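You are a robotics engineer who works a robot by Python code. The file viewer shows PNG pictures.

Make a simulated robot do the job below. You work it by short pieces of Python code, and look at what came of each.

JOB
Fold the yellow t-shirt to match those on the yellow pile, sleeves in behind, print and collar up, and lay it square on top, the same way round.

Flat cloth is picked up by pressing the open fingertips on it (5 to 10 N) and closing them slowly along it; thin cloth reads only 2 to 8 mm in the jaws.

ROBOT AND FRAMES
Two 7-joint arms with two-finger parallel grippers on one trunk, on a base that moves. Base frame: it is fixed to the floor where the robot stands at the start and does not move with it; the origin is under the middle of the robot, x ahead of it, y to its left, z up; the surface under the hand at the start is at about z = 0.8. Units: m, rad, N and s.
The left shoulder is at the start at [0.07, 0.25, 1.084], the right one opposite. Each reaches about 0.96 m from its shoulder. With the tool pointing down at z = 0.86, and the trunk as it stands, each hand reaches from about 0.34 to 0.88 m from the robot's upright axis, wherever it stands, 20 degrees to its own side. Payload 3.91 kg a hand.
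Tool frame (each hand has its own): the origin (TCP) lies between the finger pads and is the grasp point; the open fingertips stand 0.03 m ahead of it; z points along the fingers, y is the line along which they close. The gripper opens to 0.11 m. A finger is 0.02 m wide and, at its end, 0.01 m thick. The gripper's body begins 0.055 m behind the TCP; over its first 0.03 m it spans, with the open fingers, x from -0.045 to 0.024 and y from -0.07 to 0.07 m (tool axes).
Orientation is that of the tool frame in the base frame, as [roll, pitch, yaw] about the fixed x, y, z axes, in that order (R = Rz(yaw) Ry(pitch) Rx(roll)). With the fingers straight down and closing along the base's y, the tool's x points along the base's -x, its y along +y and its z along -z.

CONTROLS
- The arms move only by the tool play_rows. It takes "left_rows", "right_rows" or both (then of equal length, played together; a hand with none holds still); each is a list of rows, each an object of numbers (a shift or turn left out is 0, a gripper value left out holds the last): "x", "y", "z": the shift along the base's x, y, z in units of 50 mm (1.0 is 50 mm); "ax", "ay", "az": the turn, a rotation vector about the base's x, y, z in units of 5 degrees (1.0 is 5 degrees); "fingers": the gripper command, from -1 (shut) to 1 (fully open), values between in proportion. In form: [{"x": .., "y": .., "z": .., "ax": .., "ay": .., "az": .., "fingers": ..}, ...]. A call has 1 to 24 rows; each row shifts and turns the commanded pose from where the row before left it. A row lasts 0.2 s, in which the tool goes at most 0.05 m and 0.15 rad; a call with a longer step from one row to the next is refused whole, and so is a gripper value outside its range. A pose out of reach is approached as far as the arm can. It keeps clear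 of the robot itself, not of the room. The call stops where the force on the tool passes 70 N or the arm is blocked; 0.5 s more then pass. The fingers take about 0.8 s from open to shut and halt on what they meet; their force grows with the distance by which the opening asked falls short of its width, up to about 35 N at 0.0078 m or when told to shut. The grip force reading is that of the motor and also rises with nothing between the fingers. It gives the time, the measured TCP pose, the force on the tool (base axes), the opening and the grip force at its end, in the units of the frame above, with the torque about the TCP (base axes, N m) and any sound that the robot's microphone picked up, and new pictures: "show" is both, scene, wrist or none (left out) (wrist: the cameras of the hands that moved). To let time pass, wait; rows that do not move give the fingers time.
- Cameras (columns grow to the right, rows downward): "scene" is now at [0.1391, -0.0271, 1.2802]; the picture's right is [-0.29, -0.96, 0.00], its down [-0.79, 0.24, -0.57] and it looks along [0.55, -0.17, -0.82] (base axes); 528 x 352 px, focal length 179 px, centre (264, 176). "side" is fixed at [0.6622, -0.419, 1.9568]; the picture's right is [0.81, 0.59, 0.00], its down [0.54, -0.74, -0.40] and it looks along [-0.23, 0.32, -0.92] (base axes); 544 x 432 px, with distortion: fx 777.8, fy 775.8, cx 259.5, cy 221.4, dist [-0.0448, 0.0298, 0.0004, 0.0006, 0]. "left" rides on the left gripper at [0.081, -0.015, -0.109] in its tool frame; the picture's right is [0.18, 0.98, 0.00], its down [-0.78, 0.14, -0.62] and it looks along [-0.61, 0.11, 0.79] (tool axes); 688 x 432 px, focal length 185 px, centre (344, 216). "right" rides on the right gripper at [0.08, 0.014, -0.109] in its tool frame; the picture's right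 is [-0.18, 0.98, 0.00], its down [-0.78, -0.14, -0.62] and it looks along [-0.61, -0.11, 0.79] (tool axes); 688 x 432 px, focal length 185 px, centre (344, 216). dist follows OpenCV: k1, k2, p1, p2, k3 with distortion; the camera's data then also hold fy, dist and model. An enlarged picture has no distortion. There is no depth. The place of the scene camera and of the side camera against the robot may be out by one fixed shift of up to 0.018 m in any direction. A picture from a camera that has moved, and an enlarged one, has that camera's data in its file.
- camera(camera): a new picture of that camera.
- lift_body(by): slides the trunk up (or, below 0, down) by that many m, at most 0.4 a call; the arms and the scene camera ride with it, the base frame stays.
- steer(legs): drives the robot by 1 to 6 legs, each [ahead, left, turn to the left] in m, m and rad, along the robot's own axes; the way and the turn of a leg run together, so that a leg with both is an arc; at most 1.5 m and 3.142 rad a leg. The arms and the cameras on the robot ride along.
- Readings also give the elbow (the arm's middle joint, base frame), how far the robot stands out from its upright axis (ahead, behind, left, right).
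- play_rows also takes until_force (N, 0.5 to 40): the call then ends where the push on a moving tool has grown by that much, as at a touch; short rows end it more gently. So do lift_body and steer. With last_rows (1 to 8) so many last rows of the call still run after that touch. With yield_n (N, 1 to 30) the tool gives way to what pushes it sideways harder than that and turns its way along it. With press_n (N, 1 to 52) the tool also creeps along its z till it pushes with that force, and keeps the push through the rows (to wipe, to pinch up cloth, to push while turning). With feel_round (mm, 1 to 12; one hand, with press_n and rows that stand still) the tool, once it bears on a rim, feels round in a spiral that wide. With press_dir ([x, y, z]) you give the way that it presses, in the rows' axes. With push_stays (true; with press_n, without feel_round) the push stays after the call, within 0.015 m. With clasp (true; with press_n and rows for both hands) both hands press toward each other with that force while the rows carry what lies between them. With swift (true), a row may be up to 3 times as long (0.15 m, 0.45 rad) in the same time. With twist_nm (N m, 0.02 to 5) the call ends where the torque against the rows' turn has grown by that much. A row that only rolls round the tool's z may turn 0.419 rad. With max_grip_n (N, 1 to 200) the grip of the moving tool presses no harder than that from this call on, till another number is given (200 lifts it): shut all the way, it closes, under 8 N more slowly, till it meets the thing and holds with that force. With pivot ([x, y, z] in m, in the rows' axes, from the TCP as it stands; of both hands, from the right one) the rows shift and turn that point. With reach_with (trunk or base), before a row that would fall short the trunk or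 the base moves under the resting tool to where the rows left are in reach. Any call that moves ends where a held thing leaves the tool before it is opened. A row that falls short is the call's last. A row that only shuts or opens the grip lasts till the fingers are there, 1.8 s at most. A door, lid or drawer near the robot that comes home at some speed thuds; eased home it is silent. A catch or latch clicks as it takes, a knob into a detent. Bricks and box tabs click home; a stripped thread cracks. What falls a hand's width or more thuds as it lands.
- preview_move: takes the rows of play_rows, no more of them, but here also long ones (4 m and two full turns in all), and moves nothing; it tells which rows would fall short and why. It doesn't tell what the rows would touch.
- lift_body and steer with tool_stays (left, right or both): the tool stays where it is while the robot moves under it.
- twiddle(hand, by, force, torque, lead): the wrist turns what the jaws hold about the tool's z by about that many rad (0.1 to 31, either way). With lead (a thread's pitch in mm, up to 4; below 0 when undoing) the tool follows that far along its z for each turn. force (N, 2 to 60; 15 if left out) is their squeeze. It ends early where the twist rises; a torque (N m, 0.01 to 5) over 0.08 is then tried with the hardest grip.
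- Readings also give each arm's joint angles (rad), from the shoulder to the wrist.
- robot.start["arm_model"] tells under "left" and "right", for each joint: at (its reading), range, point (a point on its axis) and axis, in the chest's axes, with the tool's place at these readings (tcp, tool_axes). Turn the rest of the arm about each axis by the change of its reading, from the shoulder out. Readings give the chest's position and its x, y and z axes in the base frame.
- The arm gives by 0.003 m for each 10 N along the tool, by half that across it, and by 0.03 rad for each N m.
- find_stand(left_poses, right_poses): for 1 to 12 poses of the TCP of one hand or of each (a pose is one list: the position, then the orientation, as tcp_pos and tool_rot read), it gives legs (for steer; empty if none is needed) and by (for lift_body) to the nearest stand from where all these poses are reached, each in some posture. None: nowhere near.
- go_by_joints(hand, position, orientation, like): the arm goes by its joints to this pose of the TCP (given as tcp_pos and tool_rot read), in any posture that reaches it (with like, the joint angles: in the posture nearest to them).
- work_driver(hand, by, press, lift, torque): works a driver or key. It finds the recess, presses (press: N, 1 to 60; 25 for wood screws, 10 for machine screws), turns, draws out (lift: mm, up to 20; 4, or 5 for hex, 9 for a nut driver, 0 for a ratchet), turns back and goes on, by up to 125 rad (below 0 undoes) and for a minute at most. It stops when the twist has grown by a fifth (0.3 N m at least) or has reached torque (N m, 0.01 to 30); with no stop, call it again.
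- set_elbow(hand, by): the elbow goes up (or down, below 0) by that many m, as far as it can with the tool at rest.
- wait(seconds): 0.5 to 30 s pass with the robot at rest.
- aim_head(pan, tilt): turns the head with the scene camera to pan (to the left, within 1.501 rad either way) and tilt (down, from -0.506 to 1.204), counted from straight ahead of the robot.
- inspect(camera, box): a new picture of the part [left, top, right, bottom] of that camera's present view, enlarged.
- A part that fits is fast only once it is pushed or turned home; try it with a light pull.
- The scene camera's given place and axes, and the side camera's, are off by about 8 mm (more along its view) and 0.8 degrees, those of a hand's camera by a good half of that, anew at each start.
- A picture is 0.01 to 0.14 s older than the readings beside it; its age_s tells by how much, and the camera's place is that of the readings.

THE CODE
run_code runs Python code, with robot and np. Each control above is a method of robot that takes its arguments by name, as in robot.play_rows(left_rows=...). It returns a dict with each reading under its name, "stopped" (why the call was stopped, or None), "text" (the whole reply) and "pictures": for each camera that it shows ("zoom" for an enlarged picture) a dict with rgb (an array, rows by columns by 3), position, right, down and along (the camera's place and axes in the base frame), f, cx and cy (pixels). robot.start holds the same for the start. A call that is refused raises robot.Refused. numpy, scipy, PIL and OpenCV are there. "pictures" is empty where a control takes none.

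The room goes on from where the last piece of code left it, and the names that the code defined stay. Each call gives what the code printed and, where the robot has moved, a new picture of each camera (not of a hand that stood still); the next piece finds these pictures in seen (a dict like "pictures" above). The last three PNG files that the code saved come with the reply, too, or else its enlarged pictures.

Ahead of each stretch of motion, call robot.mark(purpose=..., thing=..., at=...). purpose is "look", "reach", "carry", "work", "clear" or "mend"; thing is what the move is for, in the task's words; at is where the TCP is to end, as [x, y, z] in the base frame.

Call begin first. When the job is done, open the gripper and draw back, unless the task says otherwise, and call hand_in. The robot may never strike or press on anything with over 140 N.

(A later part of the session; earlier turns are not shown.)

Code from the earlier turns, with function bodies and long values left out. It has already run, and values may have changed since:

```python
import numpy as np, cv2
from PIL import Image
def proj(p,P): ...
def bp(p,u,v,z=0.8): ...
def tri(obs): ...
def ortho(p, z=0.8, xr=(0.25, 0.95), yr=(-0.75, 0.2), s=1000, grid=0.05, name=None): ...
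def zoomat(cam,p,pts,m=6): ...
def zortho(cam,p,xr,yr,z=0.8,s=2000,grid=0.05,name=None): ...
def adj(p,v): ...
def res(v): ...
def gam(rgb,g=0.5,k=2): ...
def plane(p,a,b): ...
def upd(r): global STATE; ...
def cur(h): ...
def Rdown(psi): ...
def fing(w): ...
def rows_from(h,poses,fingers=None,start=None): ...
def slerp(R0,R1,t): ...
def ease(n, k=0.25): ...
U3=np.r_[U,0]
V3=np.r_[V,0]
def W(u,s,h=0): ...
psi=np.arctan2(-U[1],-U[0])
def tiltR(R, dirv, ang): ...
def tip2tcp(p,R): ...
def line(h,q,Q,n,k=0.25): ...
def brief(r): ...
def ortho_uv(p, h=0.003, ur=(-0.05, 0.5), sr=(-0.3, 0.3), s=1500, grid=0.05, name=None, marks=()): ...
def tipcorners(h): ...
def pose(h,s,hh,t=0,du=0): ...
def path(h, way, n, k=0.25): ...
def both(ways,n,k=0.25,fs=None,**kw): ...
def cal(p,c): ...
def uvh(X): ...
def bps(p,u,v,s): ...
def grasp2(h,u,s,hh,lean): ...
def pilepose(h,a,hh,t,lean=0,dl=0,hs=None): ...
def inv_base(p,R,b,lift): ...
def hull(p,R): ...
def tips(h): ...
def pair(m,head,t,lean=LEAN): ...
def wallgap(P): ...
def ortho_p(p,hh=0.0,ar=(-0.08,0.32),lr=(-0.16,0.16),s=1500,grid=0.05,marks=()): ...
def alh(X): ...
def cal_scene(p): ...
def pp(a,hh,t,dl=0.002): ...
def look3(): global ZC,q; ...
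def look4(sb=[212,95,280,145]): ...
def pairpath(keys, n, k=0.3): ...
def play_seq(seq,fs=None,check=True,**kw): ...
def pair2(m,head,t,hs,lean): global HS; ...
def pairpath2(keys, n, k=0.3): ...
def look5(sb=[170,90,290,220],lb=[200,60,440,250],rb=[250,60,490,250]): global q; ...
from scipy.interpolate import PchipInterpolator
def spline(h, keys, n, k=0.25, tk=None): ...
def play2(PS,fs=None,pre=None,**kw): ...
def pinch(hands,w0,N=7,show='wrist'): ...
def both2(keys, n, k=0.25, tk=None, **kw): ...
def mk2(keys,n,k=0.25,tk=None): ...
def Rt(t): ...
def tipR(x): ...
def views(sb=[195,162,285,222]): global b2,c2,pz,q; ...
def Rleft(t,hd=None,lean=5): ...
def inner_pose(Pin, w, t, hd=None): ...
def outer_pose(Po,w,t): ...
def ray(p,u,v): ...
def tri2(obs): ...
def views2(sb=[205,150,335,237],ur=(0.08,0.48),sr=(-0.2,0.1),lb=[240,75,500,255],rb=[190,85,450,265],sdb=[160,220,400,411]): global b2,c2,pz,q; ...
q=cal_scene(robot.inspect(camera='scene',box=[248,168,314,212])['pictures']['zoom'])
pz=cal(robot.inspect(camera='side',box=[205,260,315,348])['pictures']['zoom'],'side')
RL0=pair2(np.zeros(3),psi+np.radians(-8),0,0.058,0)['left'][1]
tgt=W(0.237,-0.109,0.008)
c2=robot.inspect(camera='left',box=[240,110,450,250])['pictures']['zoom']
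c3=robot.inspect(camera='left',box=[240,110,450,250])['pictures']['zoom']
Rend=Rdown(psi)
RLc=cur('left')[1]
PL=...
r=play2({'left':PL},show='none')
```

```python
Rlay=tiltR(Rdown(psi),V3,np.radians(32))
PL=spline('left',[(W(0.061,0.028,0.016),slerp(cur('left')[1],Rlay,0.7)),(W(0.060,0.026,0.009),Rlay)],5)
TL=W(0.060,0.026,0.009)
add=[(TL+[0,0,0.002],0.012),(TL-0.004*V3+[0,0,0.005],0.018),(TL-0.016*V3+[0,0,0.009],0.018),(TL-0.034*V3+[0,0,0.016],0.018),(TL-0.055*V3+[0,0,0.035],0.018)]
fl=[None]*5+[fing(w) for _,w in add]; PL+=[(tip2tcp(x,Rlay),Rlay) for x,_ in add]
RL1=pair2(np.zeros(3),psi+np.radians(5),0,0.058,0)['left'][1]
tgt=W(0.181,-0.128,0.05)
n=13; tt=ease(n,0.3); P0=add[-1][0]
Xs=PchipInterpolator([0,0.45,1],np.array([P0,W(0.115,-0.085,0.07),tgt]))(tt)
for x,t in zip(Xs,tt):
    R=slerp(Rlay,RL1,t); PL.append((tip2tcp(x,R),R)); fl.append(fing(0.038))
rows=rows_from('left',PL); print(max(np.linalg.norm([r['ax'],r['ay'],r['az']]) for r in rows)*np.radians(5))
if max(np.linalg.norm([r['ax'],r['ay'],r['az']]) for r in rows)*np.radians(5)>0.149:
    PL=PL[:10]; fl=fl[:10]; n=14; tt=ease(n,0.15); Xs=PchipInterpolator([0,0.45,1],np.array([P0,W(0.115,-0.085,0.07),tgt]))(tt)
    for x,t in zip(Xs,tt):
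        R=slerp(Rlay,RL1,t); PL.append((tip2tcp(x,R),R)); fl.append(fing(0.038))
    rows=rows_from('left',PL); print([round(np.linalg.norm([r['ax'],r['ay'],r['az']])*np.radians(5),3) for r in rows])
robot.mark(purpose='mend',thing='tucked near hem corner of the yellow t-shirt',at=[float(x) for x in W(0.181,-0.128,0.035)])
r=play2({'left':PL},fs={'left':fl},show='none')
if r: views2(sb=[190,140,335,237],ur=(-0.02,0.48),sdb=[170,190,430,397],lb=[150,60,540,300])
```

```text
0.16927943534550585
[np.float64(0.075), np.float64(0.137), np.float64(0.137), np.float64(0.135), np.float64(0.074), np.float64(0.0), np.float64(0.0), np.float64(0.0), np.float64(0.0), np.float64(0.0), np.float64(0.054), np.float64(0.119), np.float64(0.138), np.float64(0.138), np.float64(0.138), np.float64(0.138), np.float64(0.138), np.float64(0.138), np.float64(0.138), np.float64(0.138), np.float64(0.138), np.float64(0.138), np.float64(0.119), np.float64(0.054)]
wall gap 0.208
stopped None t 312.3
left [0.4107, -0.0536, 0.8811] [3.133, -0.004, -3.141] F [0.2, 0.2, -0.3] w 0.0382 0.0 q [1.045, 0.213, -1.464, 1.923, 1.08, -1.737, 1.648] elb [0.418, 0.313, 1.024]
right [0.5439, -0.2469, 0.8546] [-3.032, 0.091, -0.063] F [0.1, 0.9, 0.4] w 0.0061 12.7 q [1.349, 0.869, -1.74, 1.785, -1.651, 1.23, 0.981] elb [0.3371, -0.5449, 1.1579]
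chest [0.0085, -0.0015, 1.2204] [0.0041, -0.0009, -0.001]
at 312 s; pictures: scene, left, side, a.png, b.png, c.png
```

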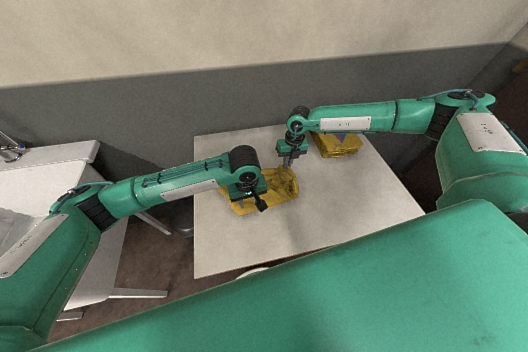

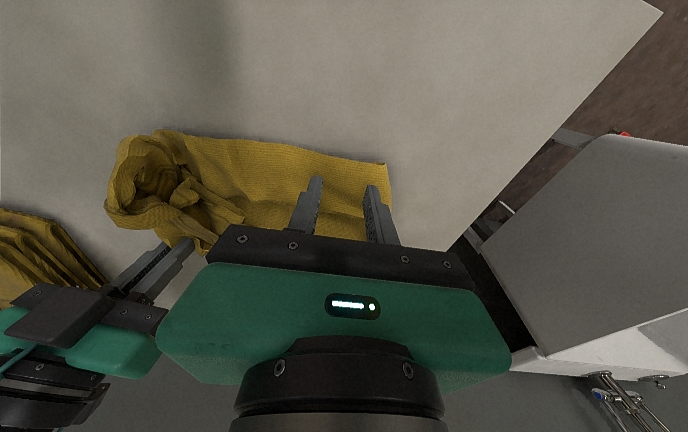

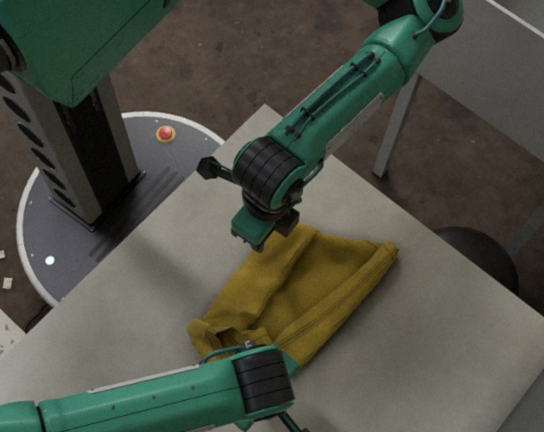

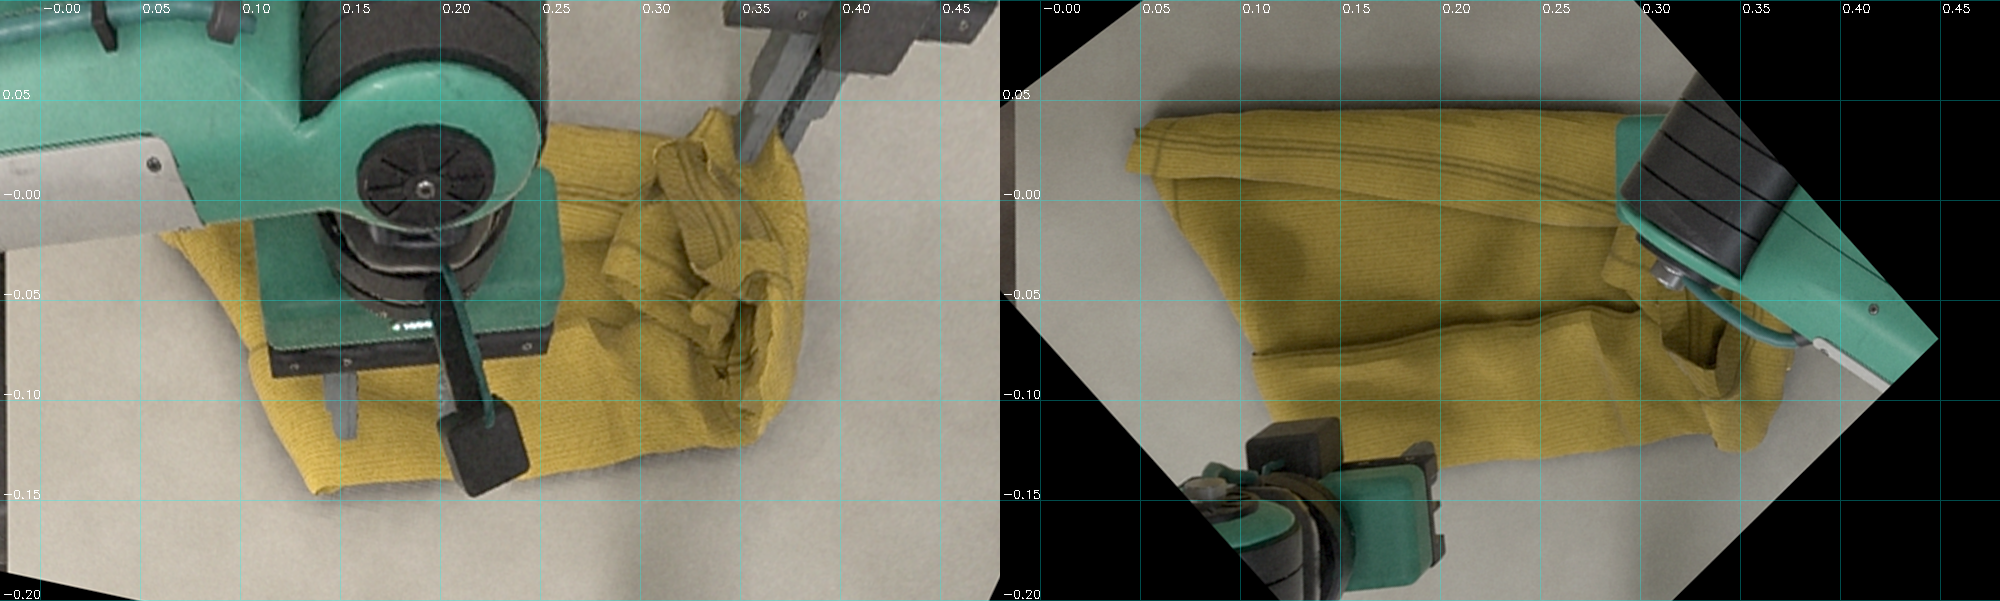

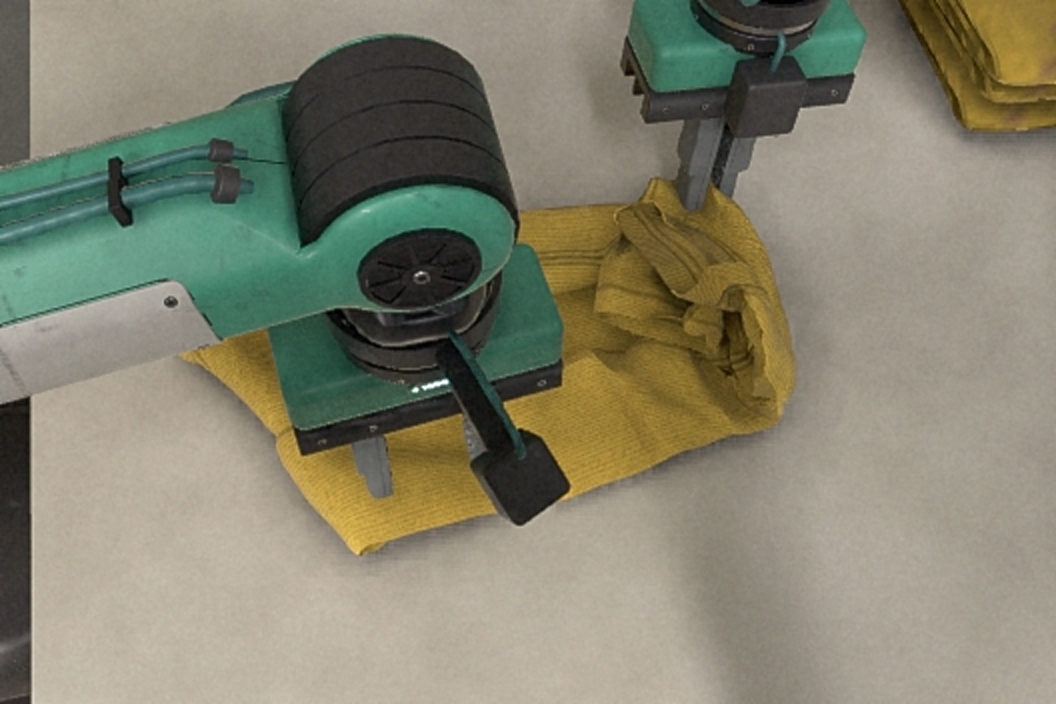

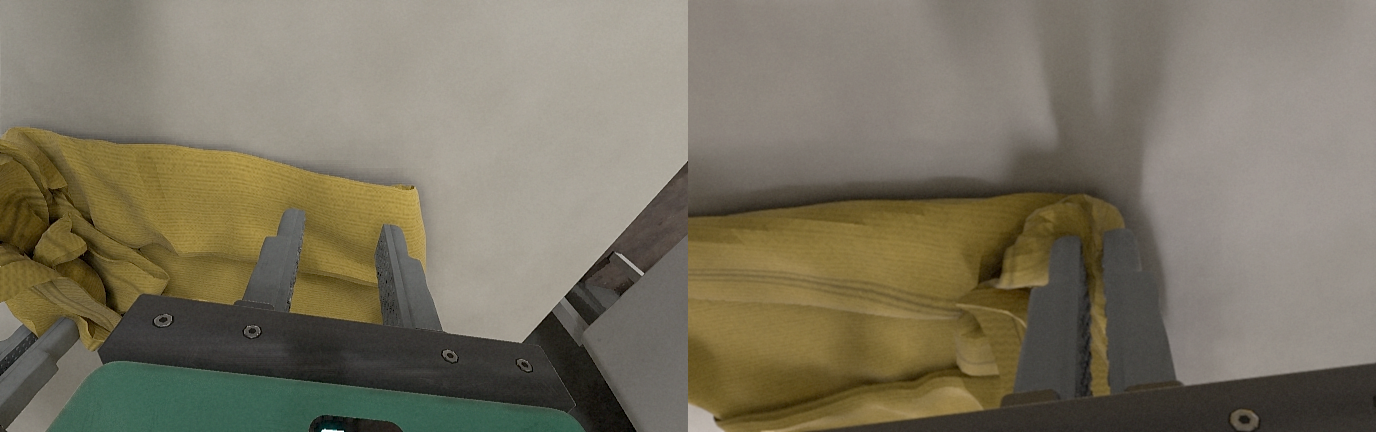

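```python
tgt=W(0.178,-0.122,0.008)
PL=spline('left',[(tgt+[0,0,0.02],RL1),(tgt,RL1)],4)
r=play2({'left':PL},show='none')
r=pinch(['left'],0.038,N=7,show='none')
RL2=tiltR(RL1,-U3,np.radians(36))
robot.mark(purpose='mend',thing='tucked near hem corner of the yellow t-shirt: lift it free',at=[float(x) for x in W(0.165,-0.115,0.135)])
PL=spline('left',[(W(0.172,-0.12,0.055),slerp(RL1,RL2,0.45)),(W(0.15,-0.115,0.112),RL2)],9)
r=play2({'left':PL},show='none')
if r: views2(sb=[190,140,335,237],ur=(-0.02,0.48),sdb=[170,190,430,397],lb=[180,70,540,296])
```

```text
wall gap 0.383
stopped None t 313.6
left [0.4172, -0.0506, 0.8377] [-3.141, 0.004, 3.14] F [0.2, -0.1, 1.9] w 0.0382 0.0 q [0.993, 0.232, -1.506, 1.871, 1.005, -1.66, 1.597] elb [0.4058, 0.32, 1.0069]
right [0.5438, -0.2468, 0.8547] [-3.032, 0.091, -0.063] F [0.2, 0.8, 0.4] w 0.0061 13.0 q [1.349, 0.869, -1.74, 1.785, -1.651, 1.23, 0.979] elb [0.3371, -0.5449, 1.1579]
chest [0.0083, -0.0013, 1.2204] [0.0041, -0.0009, -0.001]
pressed [([0.417, -0.0507, 0.8364], [0.0, -0.4, 5.5])]
stopped None t 317.0
left [0.4172, -0.0512, 0.8359] [3.14, 0.002, 3.135] F [-0.7, 0.2, 6.7] w 0.0032 24.0 q [0.991, 0.23, -1.508, 1.864, 1.004, -1.658, 1.588] elb [0.4059, 0.3199, 1.006]
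right [0.5436, -0.2469, 0.8548] [-3.032, 0.091, -0.063] F [0.1, 0.8, 0.3] w 0.0061 13.1 q [1.349, 0.869, -1.74, 1.784, -1.651, 1.23, 0.979] elb [0.3371, -0.544, 1.157]
chest [0.0076, -0.0013, 1.2204] [0.0041, -0.0009, -0.001]
wall gap 0.376
stopped None t 319.3
left [0.4253, -0.041, 0.9337] [2.52, 0.048, 3.124] F [0.7, -0.6, -1.1] w 0.003 23.2 q [1.51, -0.066, -1.854, 1.703, 1.553, -1.92, 1.798] elb [0.4709, 0.2022, 1.19]
right [0.5438, -0.2467, 0.8547] [-3.032, 0.093, -0.063] F [0.0, 1.4, 0.5] w 0.0061 13.6 q [1.351, 0.869, -1.74, 1.787, -1.649, 1.232, 0.983] elb [0.3371, -0.544, 1.157]
chest [0.0087, -0.0021, 1.2196] [0.0041, -0.0009, -0.001]
at 321 s; pictures: scene, left, side, a.png, b.png, c.png
```

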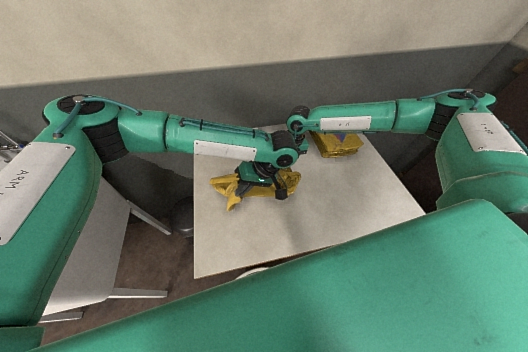

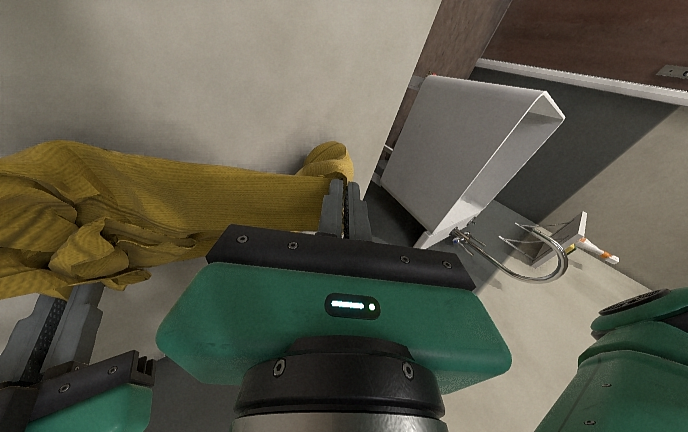

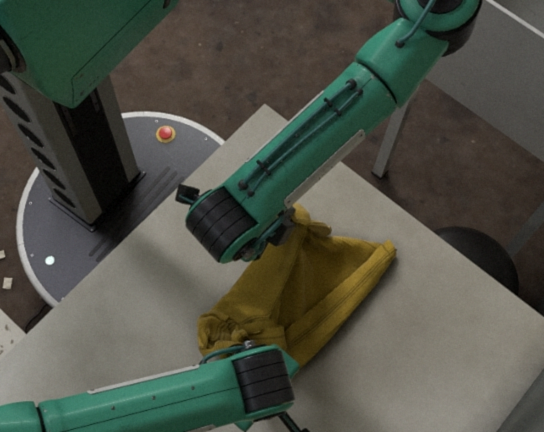

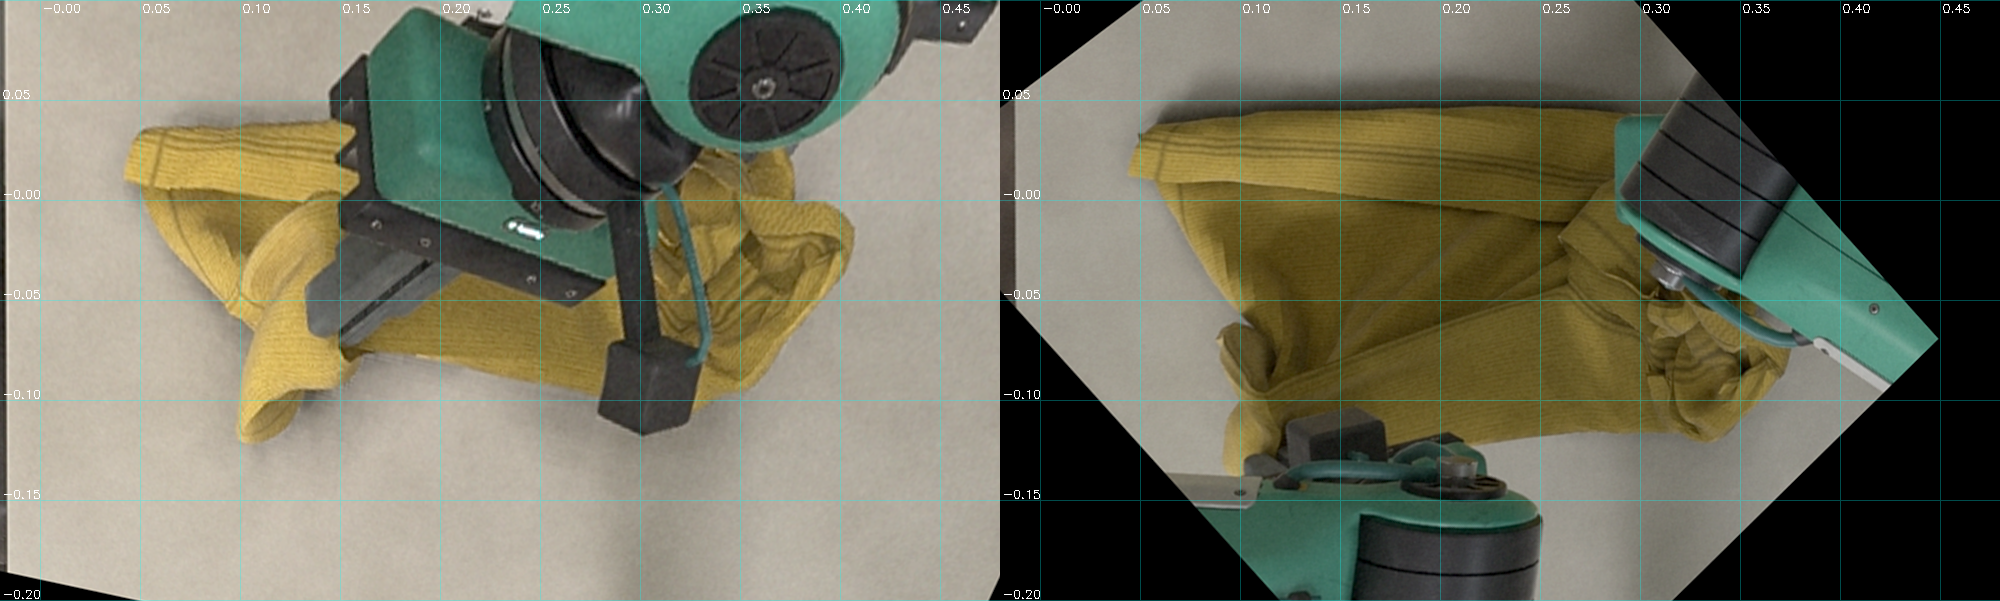

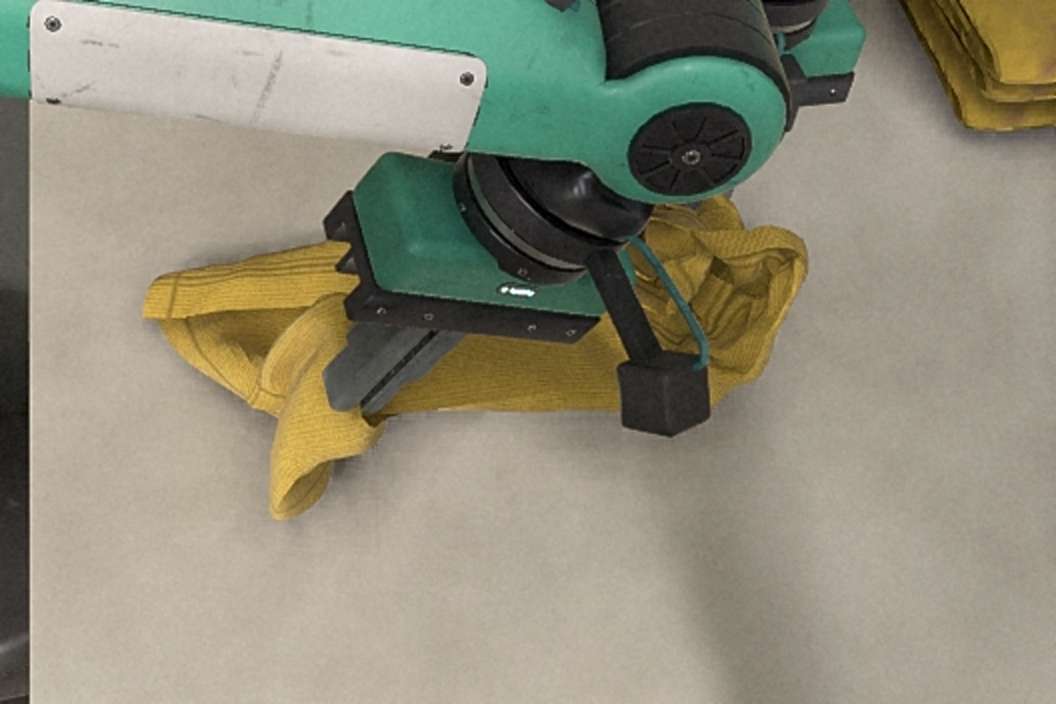

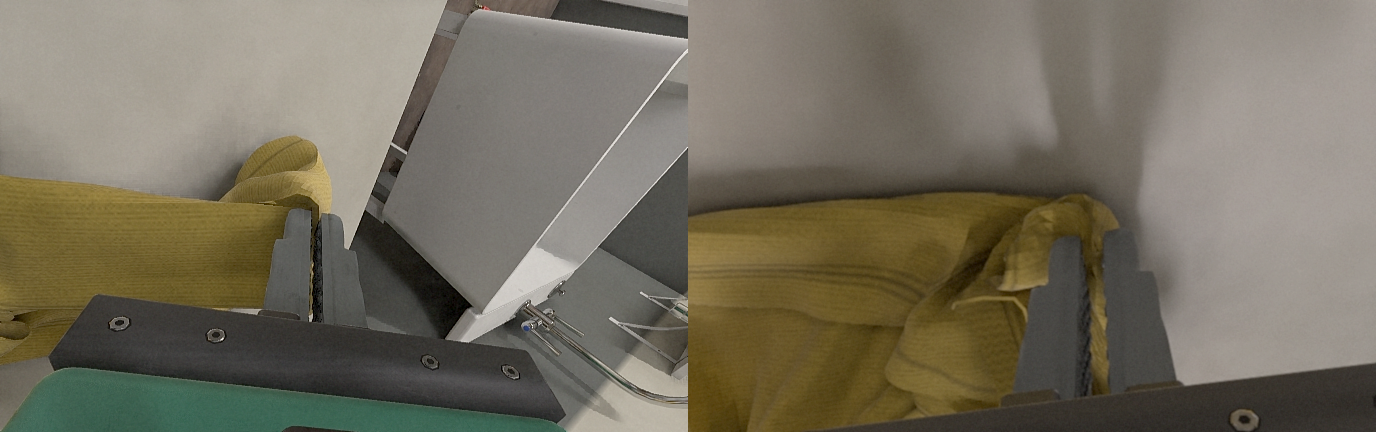

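```python
q=cal_scene(robot.inspect(camera='scene',box=[205,172,271,216])['pictures']['zoom']); Image.fromarray(gam(q['rgb'],0.9,2)).save('b.png')
pz=cal(robot.inspect(camera='side',box=[270,195,370,275])['pictures']['zoom'],'side'); Image.fromarray(gam(pz['rgb'],0.6,2)).save('a.png')
c2=robot.inspect(camera='left',box=[270,125,390,200])['pictures']['zoom']; b2=robot.inspect(camera='right',box=[0,130,240,280])['pictures']['zoom']
Image.fromarray(gam(np.hstack([c2['rgb'],b2['rgb']]),0.6,1)).save('c.png')
```

```text
at 322 s; pictures: b.png, a.png, c.png
```

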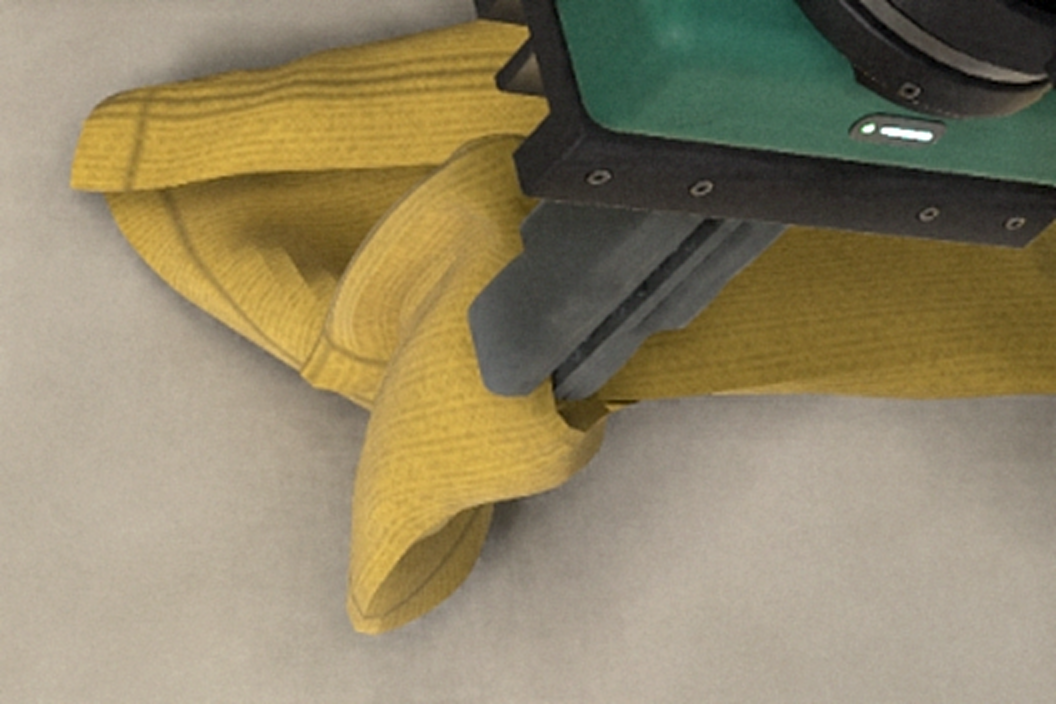

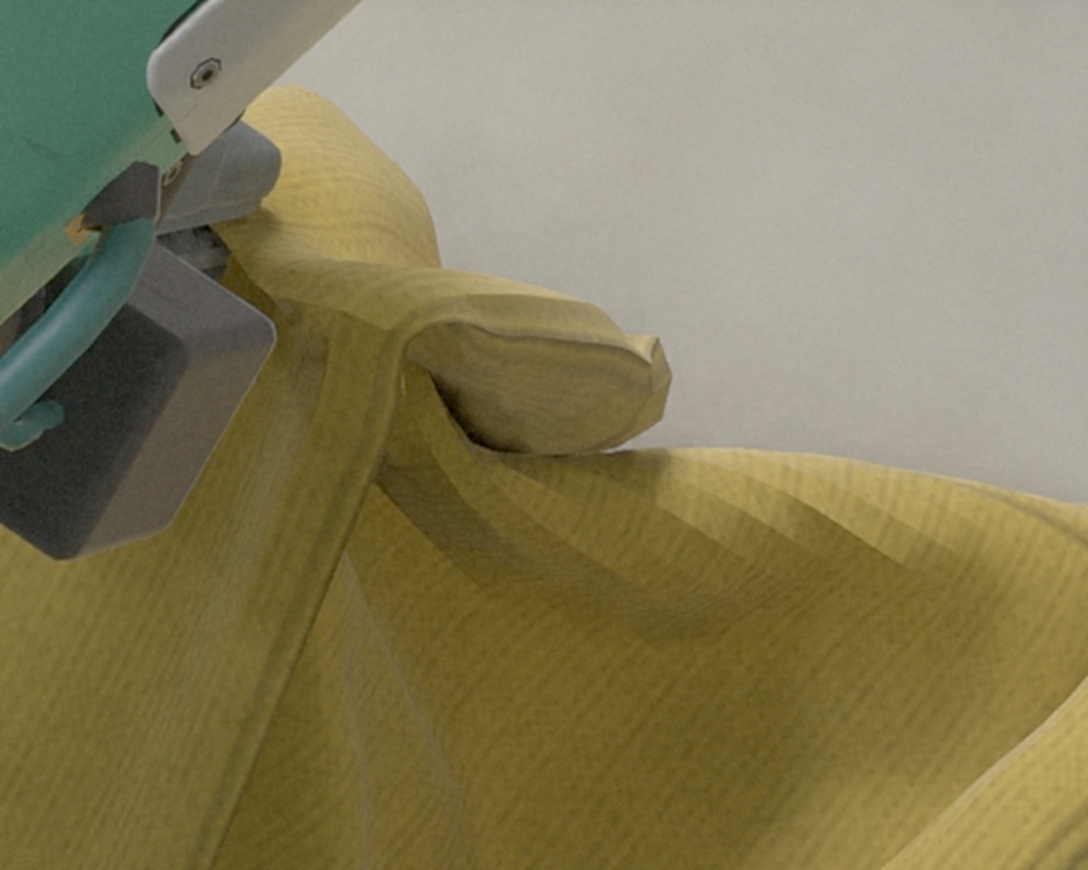

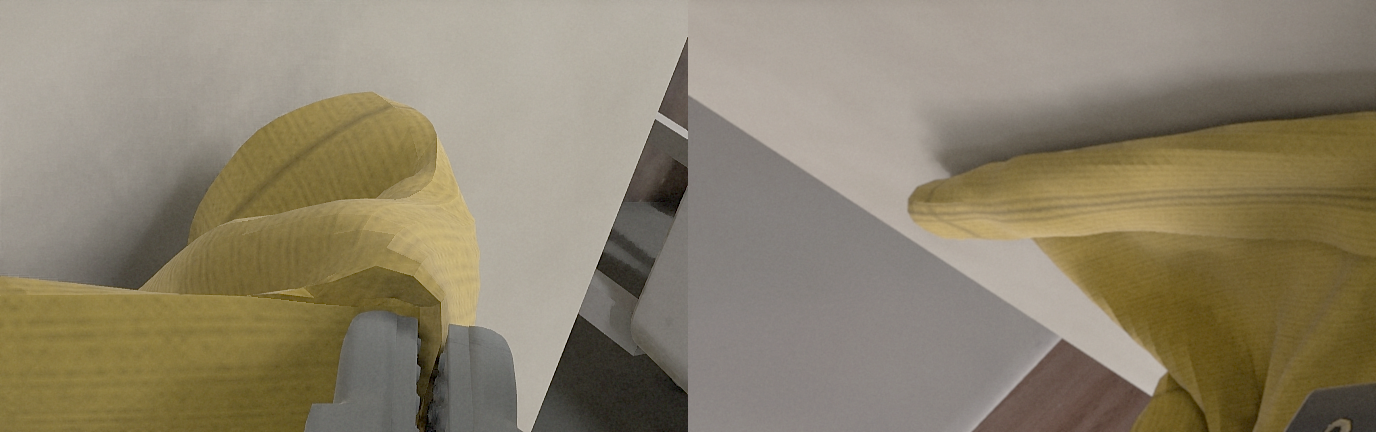

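```python
robot.mark(purpose='mend',thing='near hem corner of the yellow t-shirt: lay it out',at=[float(x) for x in W(0.235,-0.138,0.045)])
RL3=tiltR(RL1,-U3,np.radians(15))
PL=spline('left',[(W(0.185,-0.135,0.088),RL2),(W(0.215,-0.145,0.05),slerp(RL2,RL3,0.4)),(W(0.226,-0.139,0.016),RL3)],10)
r=play2({'left':PL},show='none')
if r: views2(sb=[190,140,335,237],ur=(-0.02,0.48),sdb=[170,190,430,397],lb=[180,70,540,296])
```

```text
wall gap 0.379
stopped None t 324.6
left [0.3944, -0.1043, 0.8451] [2.878, 0.024, 3.138] F [0.4, 0.2, 0.4] w 0.003 23.8 q [1.403, -0.099, -1.932, 1.682, 1.401, -1.513, 1.843] elb [0.4639, 0.1888, 1.1498]
right [0.5438, -0.2468, 0.8546] [-3.032, 0.091, -0.063] F [0.5, 0.6, 0.3] w 0.0061 12.5 q [1.34, 0.867, -1.735, 1.784, -1.658, 1.23, 0.981] elb [0.3371, -0.5438, 1.1581]
chest [0.0081, -0.002, 1.2227] [0.0041, -0.0009, -0.001]
at 325 s; pictures: scene, left, side, a.png, b.png, c.png
```

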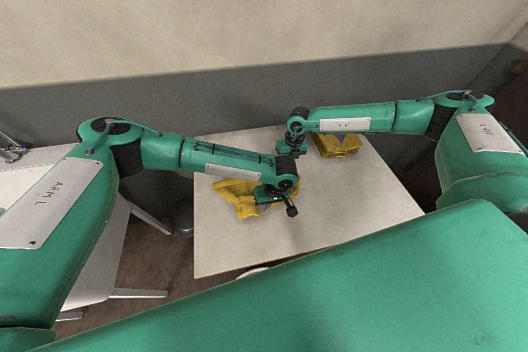

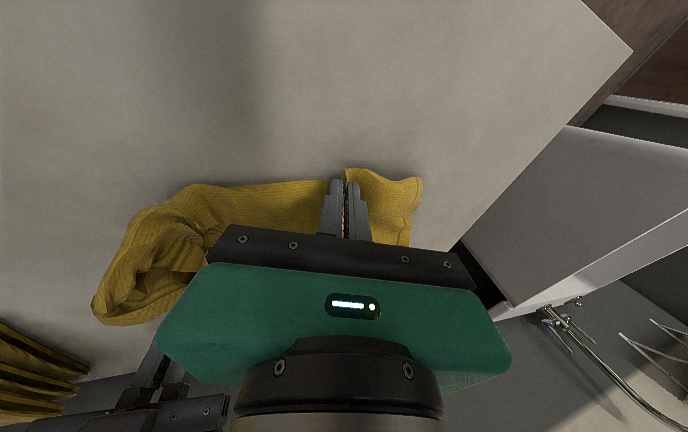

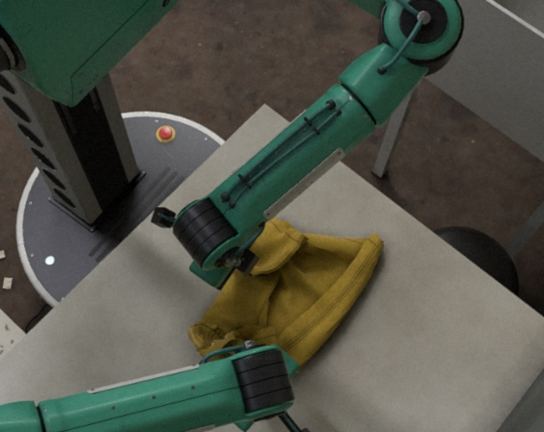

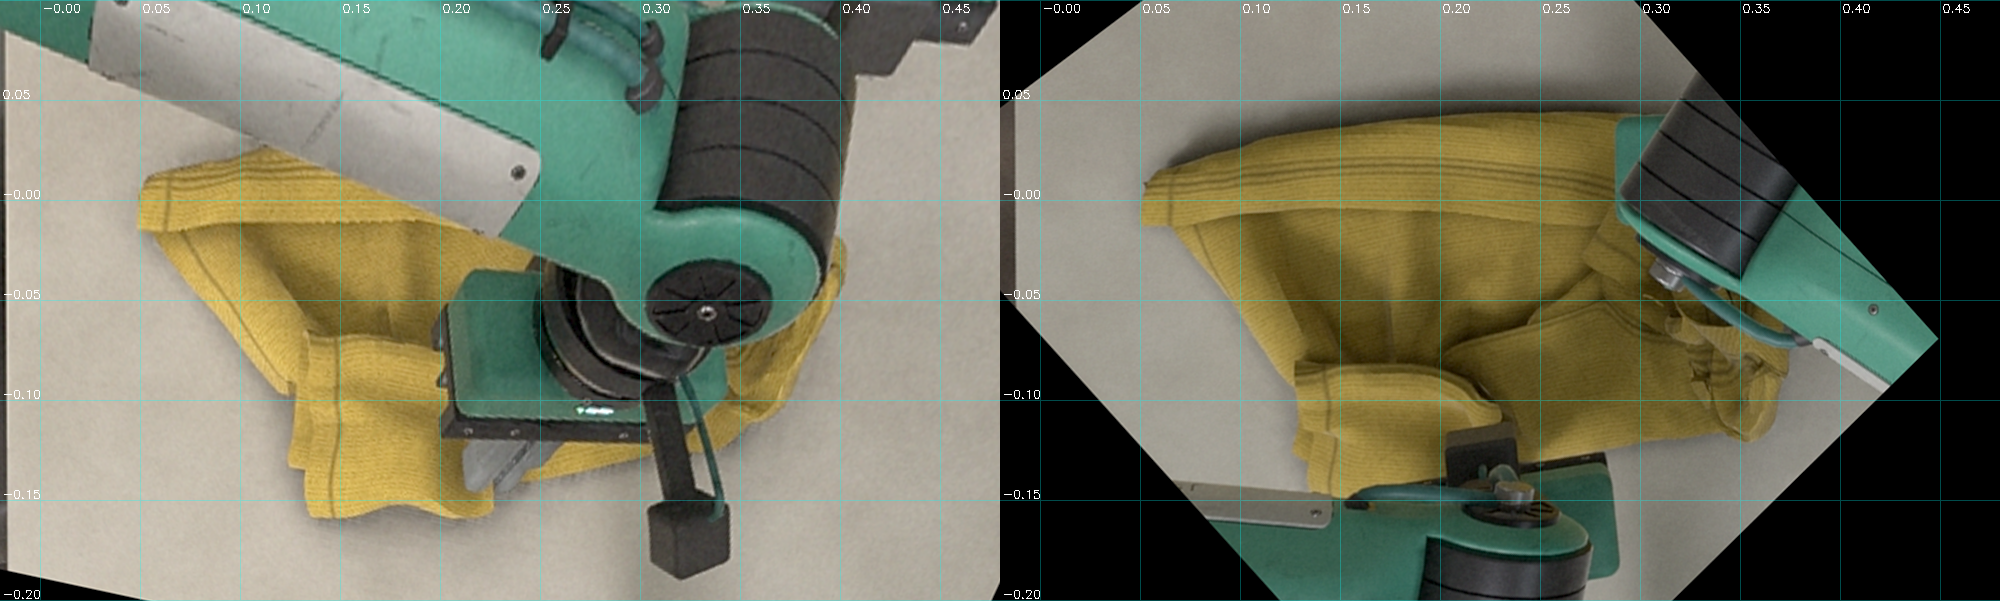

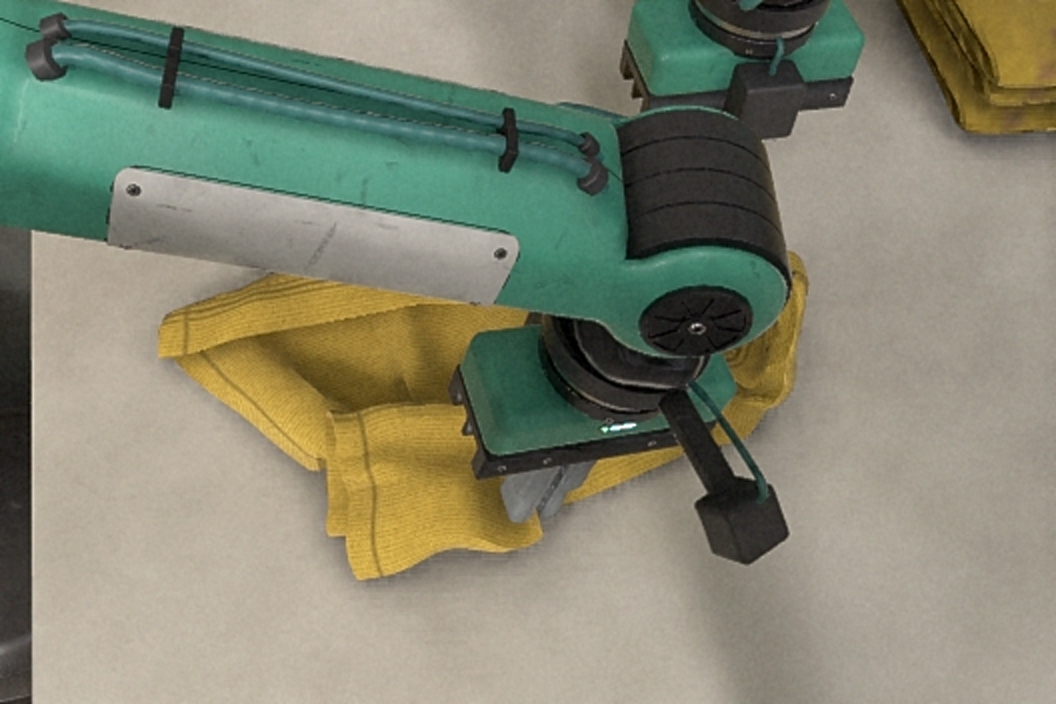

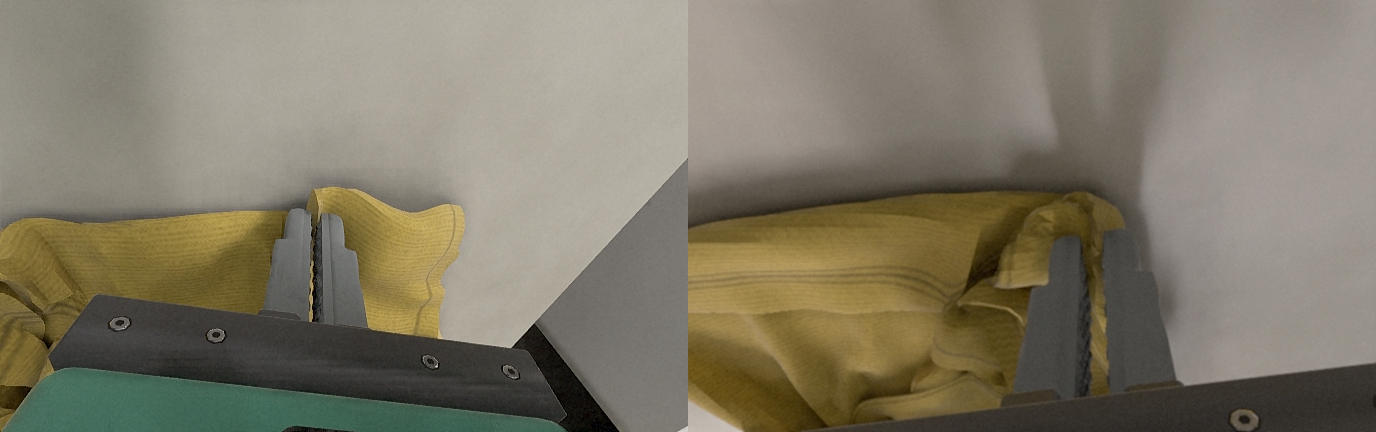

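```python
robot.mark(purpose='mend',thing='near hem corner of the yellow t-shirt',at=[float(x) for x in W(0.160,-0.133,0.033)])
RL4=pair2(np.zeros(3),psi+np.radians(2),0,0.058,3)['left'][1]
T=tips('left'); RLc=cur('left')[1]
PL=[(tip2tcp(T+d,RLc),RLc) for d in (np.array([0,0,0.001]),-0.006*U3+[0,0,0.002],-0.014*U3+[0,0,0.006])]
fl=[fing(0.016),fing(0.028),fing(0.036)]
tt=ease(9,0.25); Xs=PchipInterpolator([0,0.3,0.65,1],np.array([T-0.014*U3+[0,0,0.006],W(0.198,-0.137,0.048),W(0.164,-0.134,0.046),W(0.160,-0.133,0.022)]))(tt)
for x,t in zip(Xs,tt):
    R=slerp(RLc,RL4,min(1,t/0.7)); PL.append((tip2tcp(x,R),R)); fl.append(fing(0.036))
r=play2({'left':PL},fs={'left':fl},show='none')
c2=robot.inspect(camera='left',box=[240,110,450,250])['pictures']['zoom']
Image.fromarray(np.hstack([gam(c2['rgb'],0.8,1),cv2.resize(ortho_uv(c2,-0.003,(0.08,0.26),(-0.19,-0.07),3000,marks=tipcorners('left')),(648,432))])).save('c.png'); print(uvh(tips('left')))
```

```text
wall gap 0.401
stopped None t 327.5
left [0.4066, -0.0323, 0.8517] [-3.14, 0.056, 3.086] F [0.1, 0.3, 0.0] w 0.0355 0.1 q [1.417, 0.22, -1.922, 1.974, 1.208, -1.293, 1.791] elb [0.464, 0.316, 1.1539]
right [0.5439, -0.247, 0.8545] [-3.032, 0.091, -0.063] F [0.4, 0.6, 0.0] w 0.0061 12.5 q [1.344, 0.869, -1.733, 1.785, -1.655, 1.234, 0.979] elb [0.3362, -0.5449, 1.1558]
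chest [0.0084, -0.0014, 1.2207] [0.0041, -0.0009, -0.001]
[ 0.1605002  -0.1324618   0.02174707]
at 328 s; pictures: scene, left, side, c.png
```

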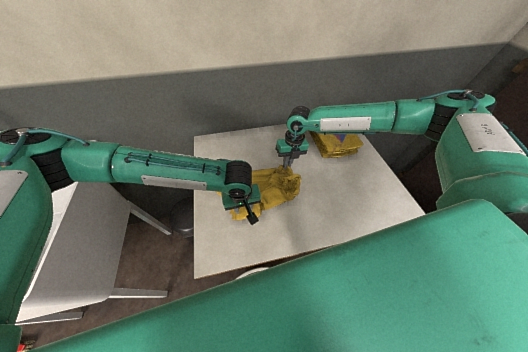

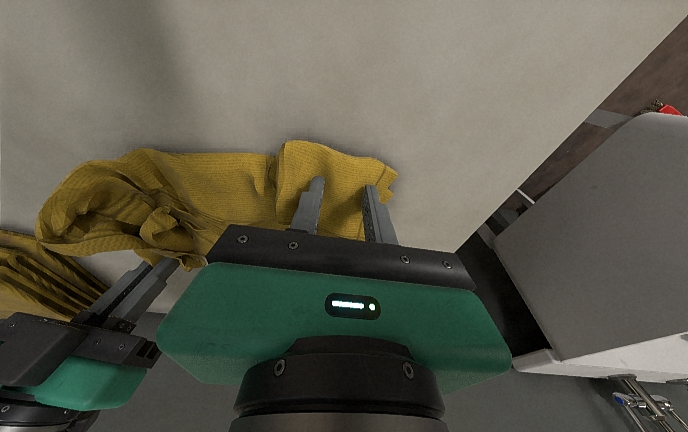

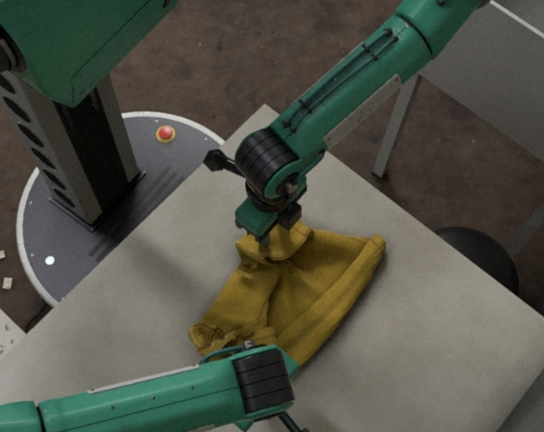

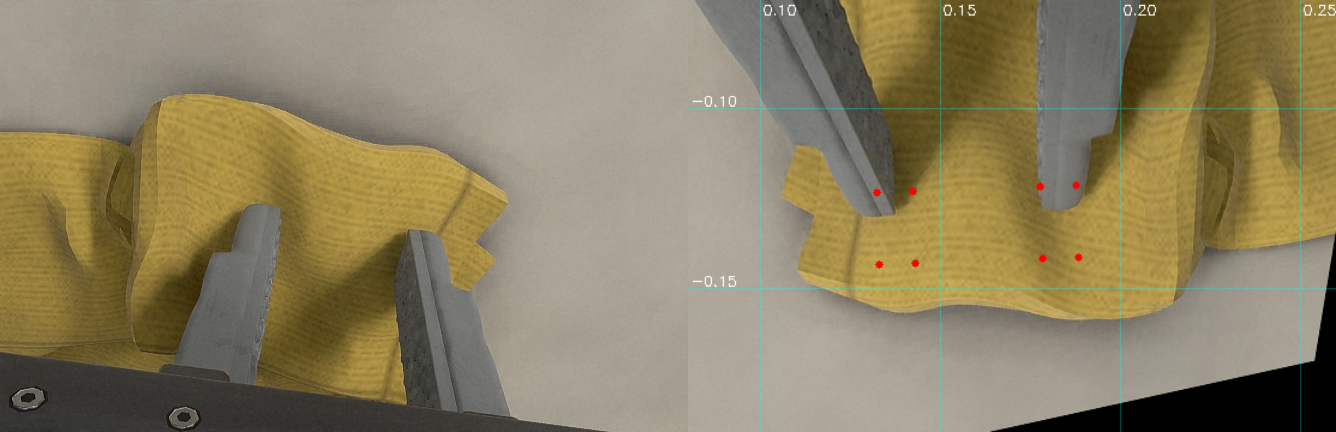

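```python
tgt=W(0.147,-0.138,0.007)
PL=spline('left',[(W(0.149,-0.137,0.02),RL4),(tgt,RL4)],4)
r=play2({'left':PL},show='none')
r=pinch(['left'],0.036,N=7,show='none')
robot.mark(purpose='mend',thing='near side of the yellow t-shirt: draw it straight',at=[float(x) for x in W(0.082,-0.118,0.045)])
RL5=pair2(np.zeros(3),psi+np.radians(2),-8,0.058,5)['left'][1]
PL=spline('left',[(W(0.135,-0.136,0.03),RL4),(W(0.10,-0.125,0.032),RL5),(W(0.082,-0.118,0.016),RL5)],8)
r=play2({'left':PL},show='none')
if r: views2(sb=[190,140,335,237],ur=(-0.02,0.48),sdb=[170,190,430,397],lb=[60,70,420,296])
```

```text
wall gap 0.406
stopped None t 332.8
left [0.4026, -0.0178, 0.8371] [-3.142, 0.047, 3.086] F [0.1, 0.0, 0.3] w 0.0355 0.1 q [1.395, 0.25, -1.944, 1.986, 1.178, -1.279, 1.785] elb [0.4599, 0.3281, 1.1449]
right [0.5439, -0.2469, 0.8546] [-3.032, 0.091, -0.063] F [0.4, 0.5, 0.1] w 0.0061 12.6 q [1.344, 0.869, -1.733, 1.785, -1.655, 1.234, 0.979] elb [0.3362, -0.5449, 1.1558]
chest [0.0084, -0.0012, 1.2207] [0.0041, -0.0009, -0.001]
pressed [([0.4026, -0.0181, 0.8326], [-0.8, -0.1, 4.1])]
stopped None t 340.2
left [0.4029, -0.0192, 0.8325] [-3.142, 0.054, 3.089] F [-0.7, 0.1, 7.2] w 0.0074 11.3 q [1.384, 0.246, -1.948, 1.979, 1.164, -1.278, 1.791] elb [0.46, 0.3269, 1.1411]
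right [0.5437, -0.2469, 0.8547] [-3.032, 0.091, -0.063] F [0.4, 0.6, 0.0] w 0.0061 12.4 q [1.344, 0.869, -1.733, 1.784, -1.655, 1.234, 0.979] elb [0.3362, -0.5449, 1.1558]
chest [0.0079, -0.0012, 1.2207] [0.0041, -0.0009, -0.001]
wall gap 0.393
stopped None t 342.3
left [0.427, 0.0499, 0.8431] [-3.004, 0.08, 3.095] F [0.0, -1.2, 0.0] w 0.0072 9.9 q [1.4, 0.511, -1.946, 2.093, 1.096, -1.129, 1.658] elb [0.4269, 0.4269, 1.153]
right [0.5438, -0.2464, 0.8547] [-3.032, 0.093, -0.063] F [-0.1, 1.8, 0.0] w 0.0063 13.4 q [1.344, 0.869, -1.733, 1.785, -1.653, 1.232, 0.979] elb [0.3362, -0.5449, 1.1558]
chest [0.0083, -0.0009, 1.2207] [0.0041, -0.0009, -0.001]
at 344 s; pictures: scene, left, side, a.png, b.png, c.png
```

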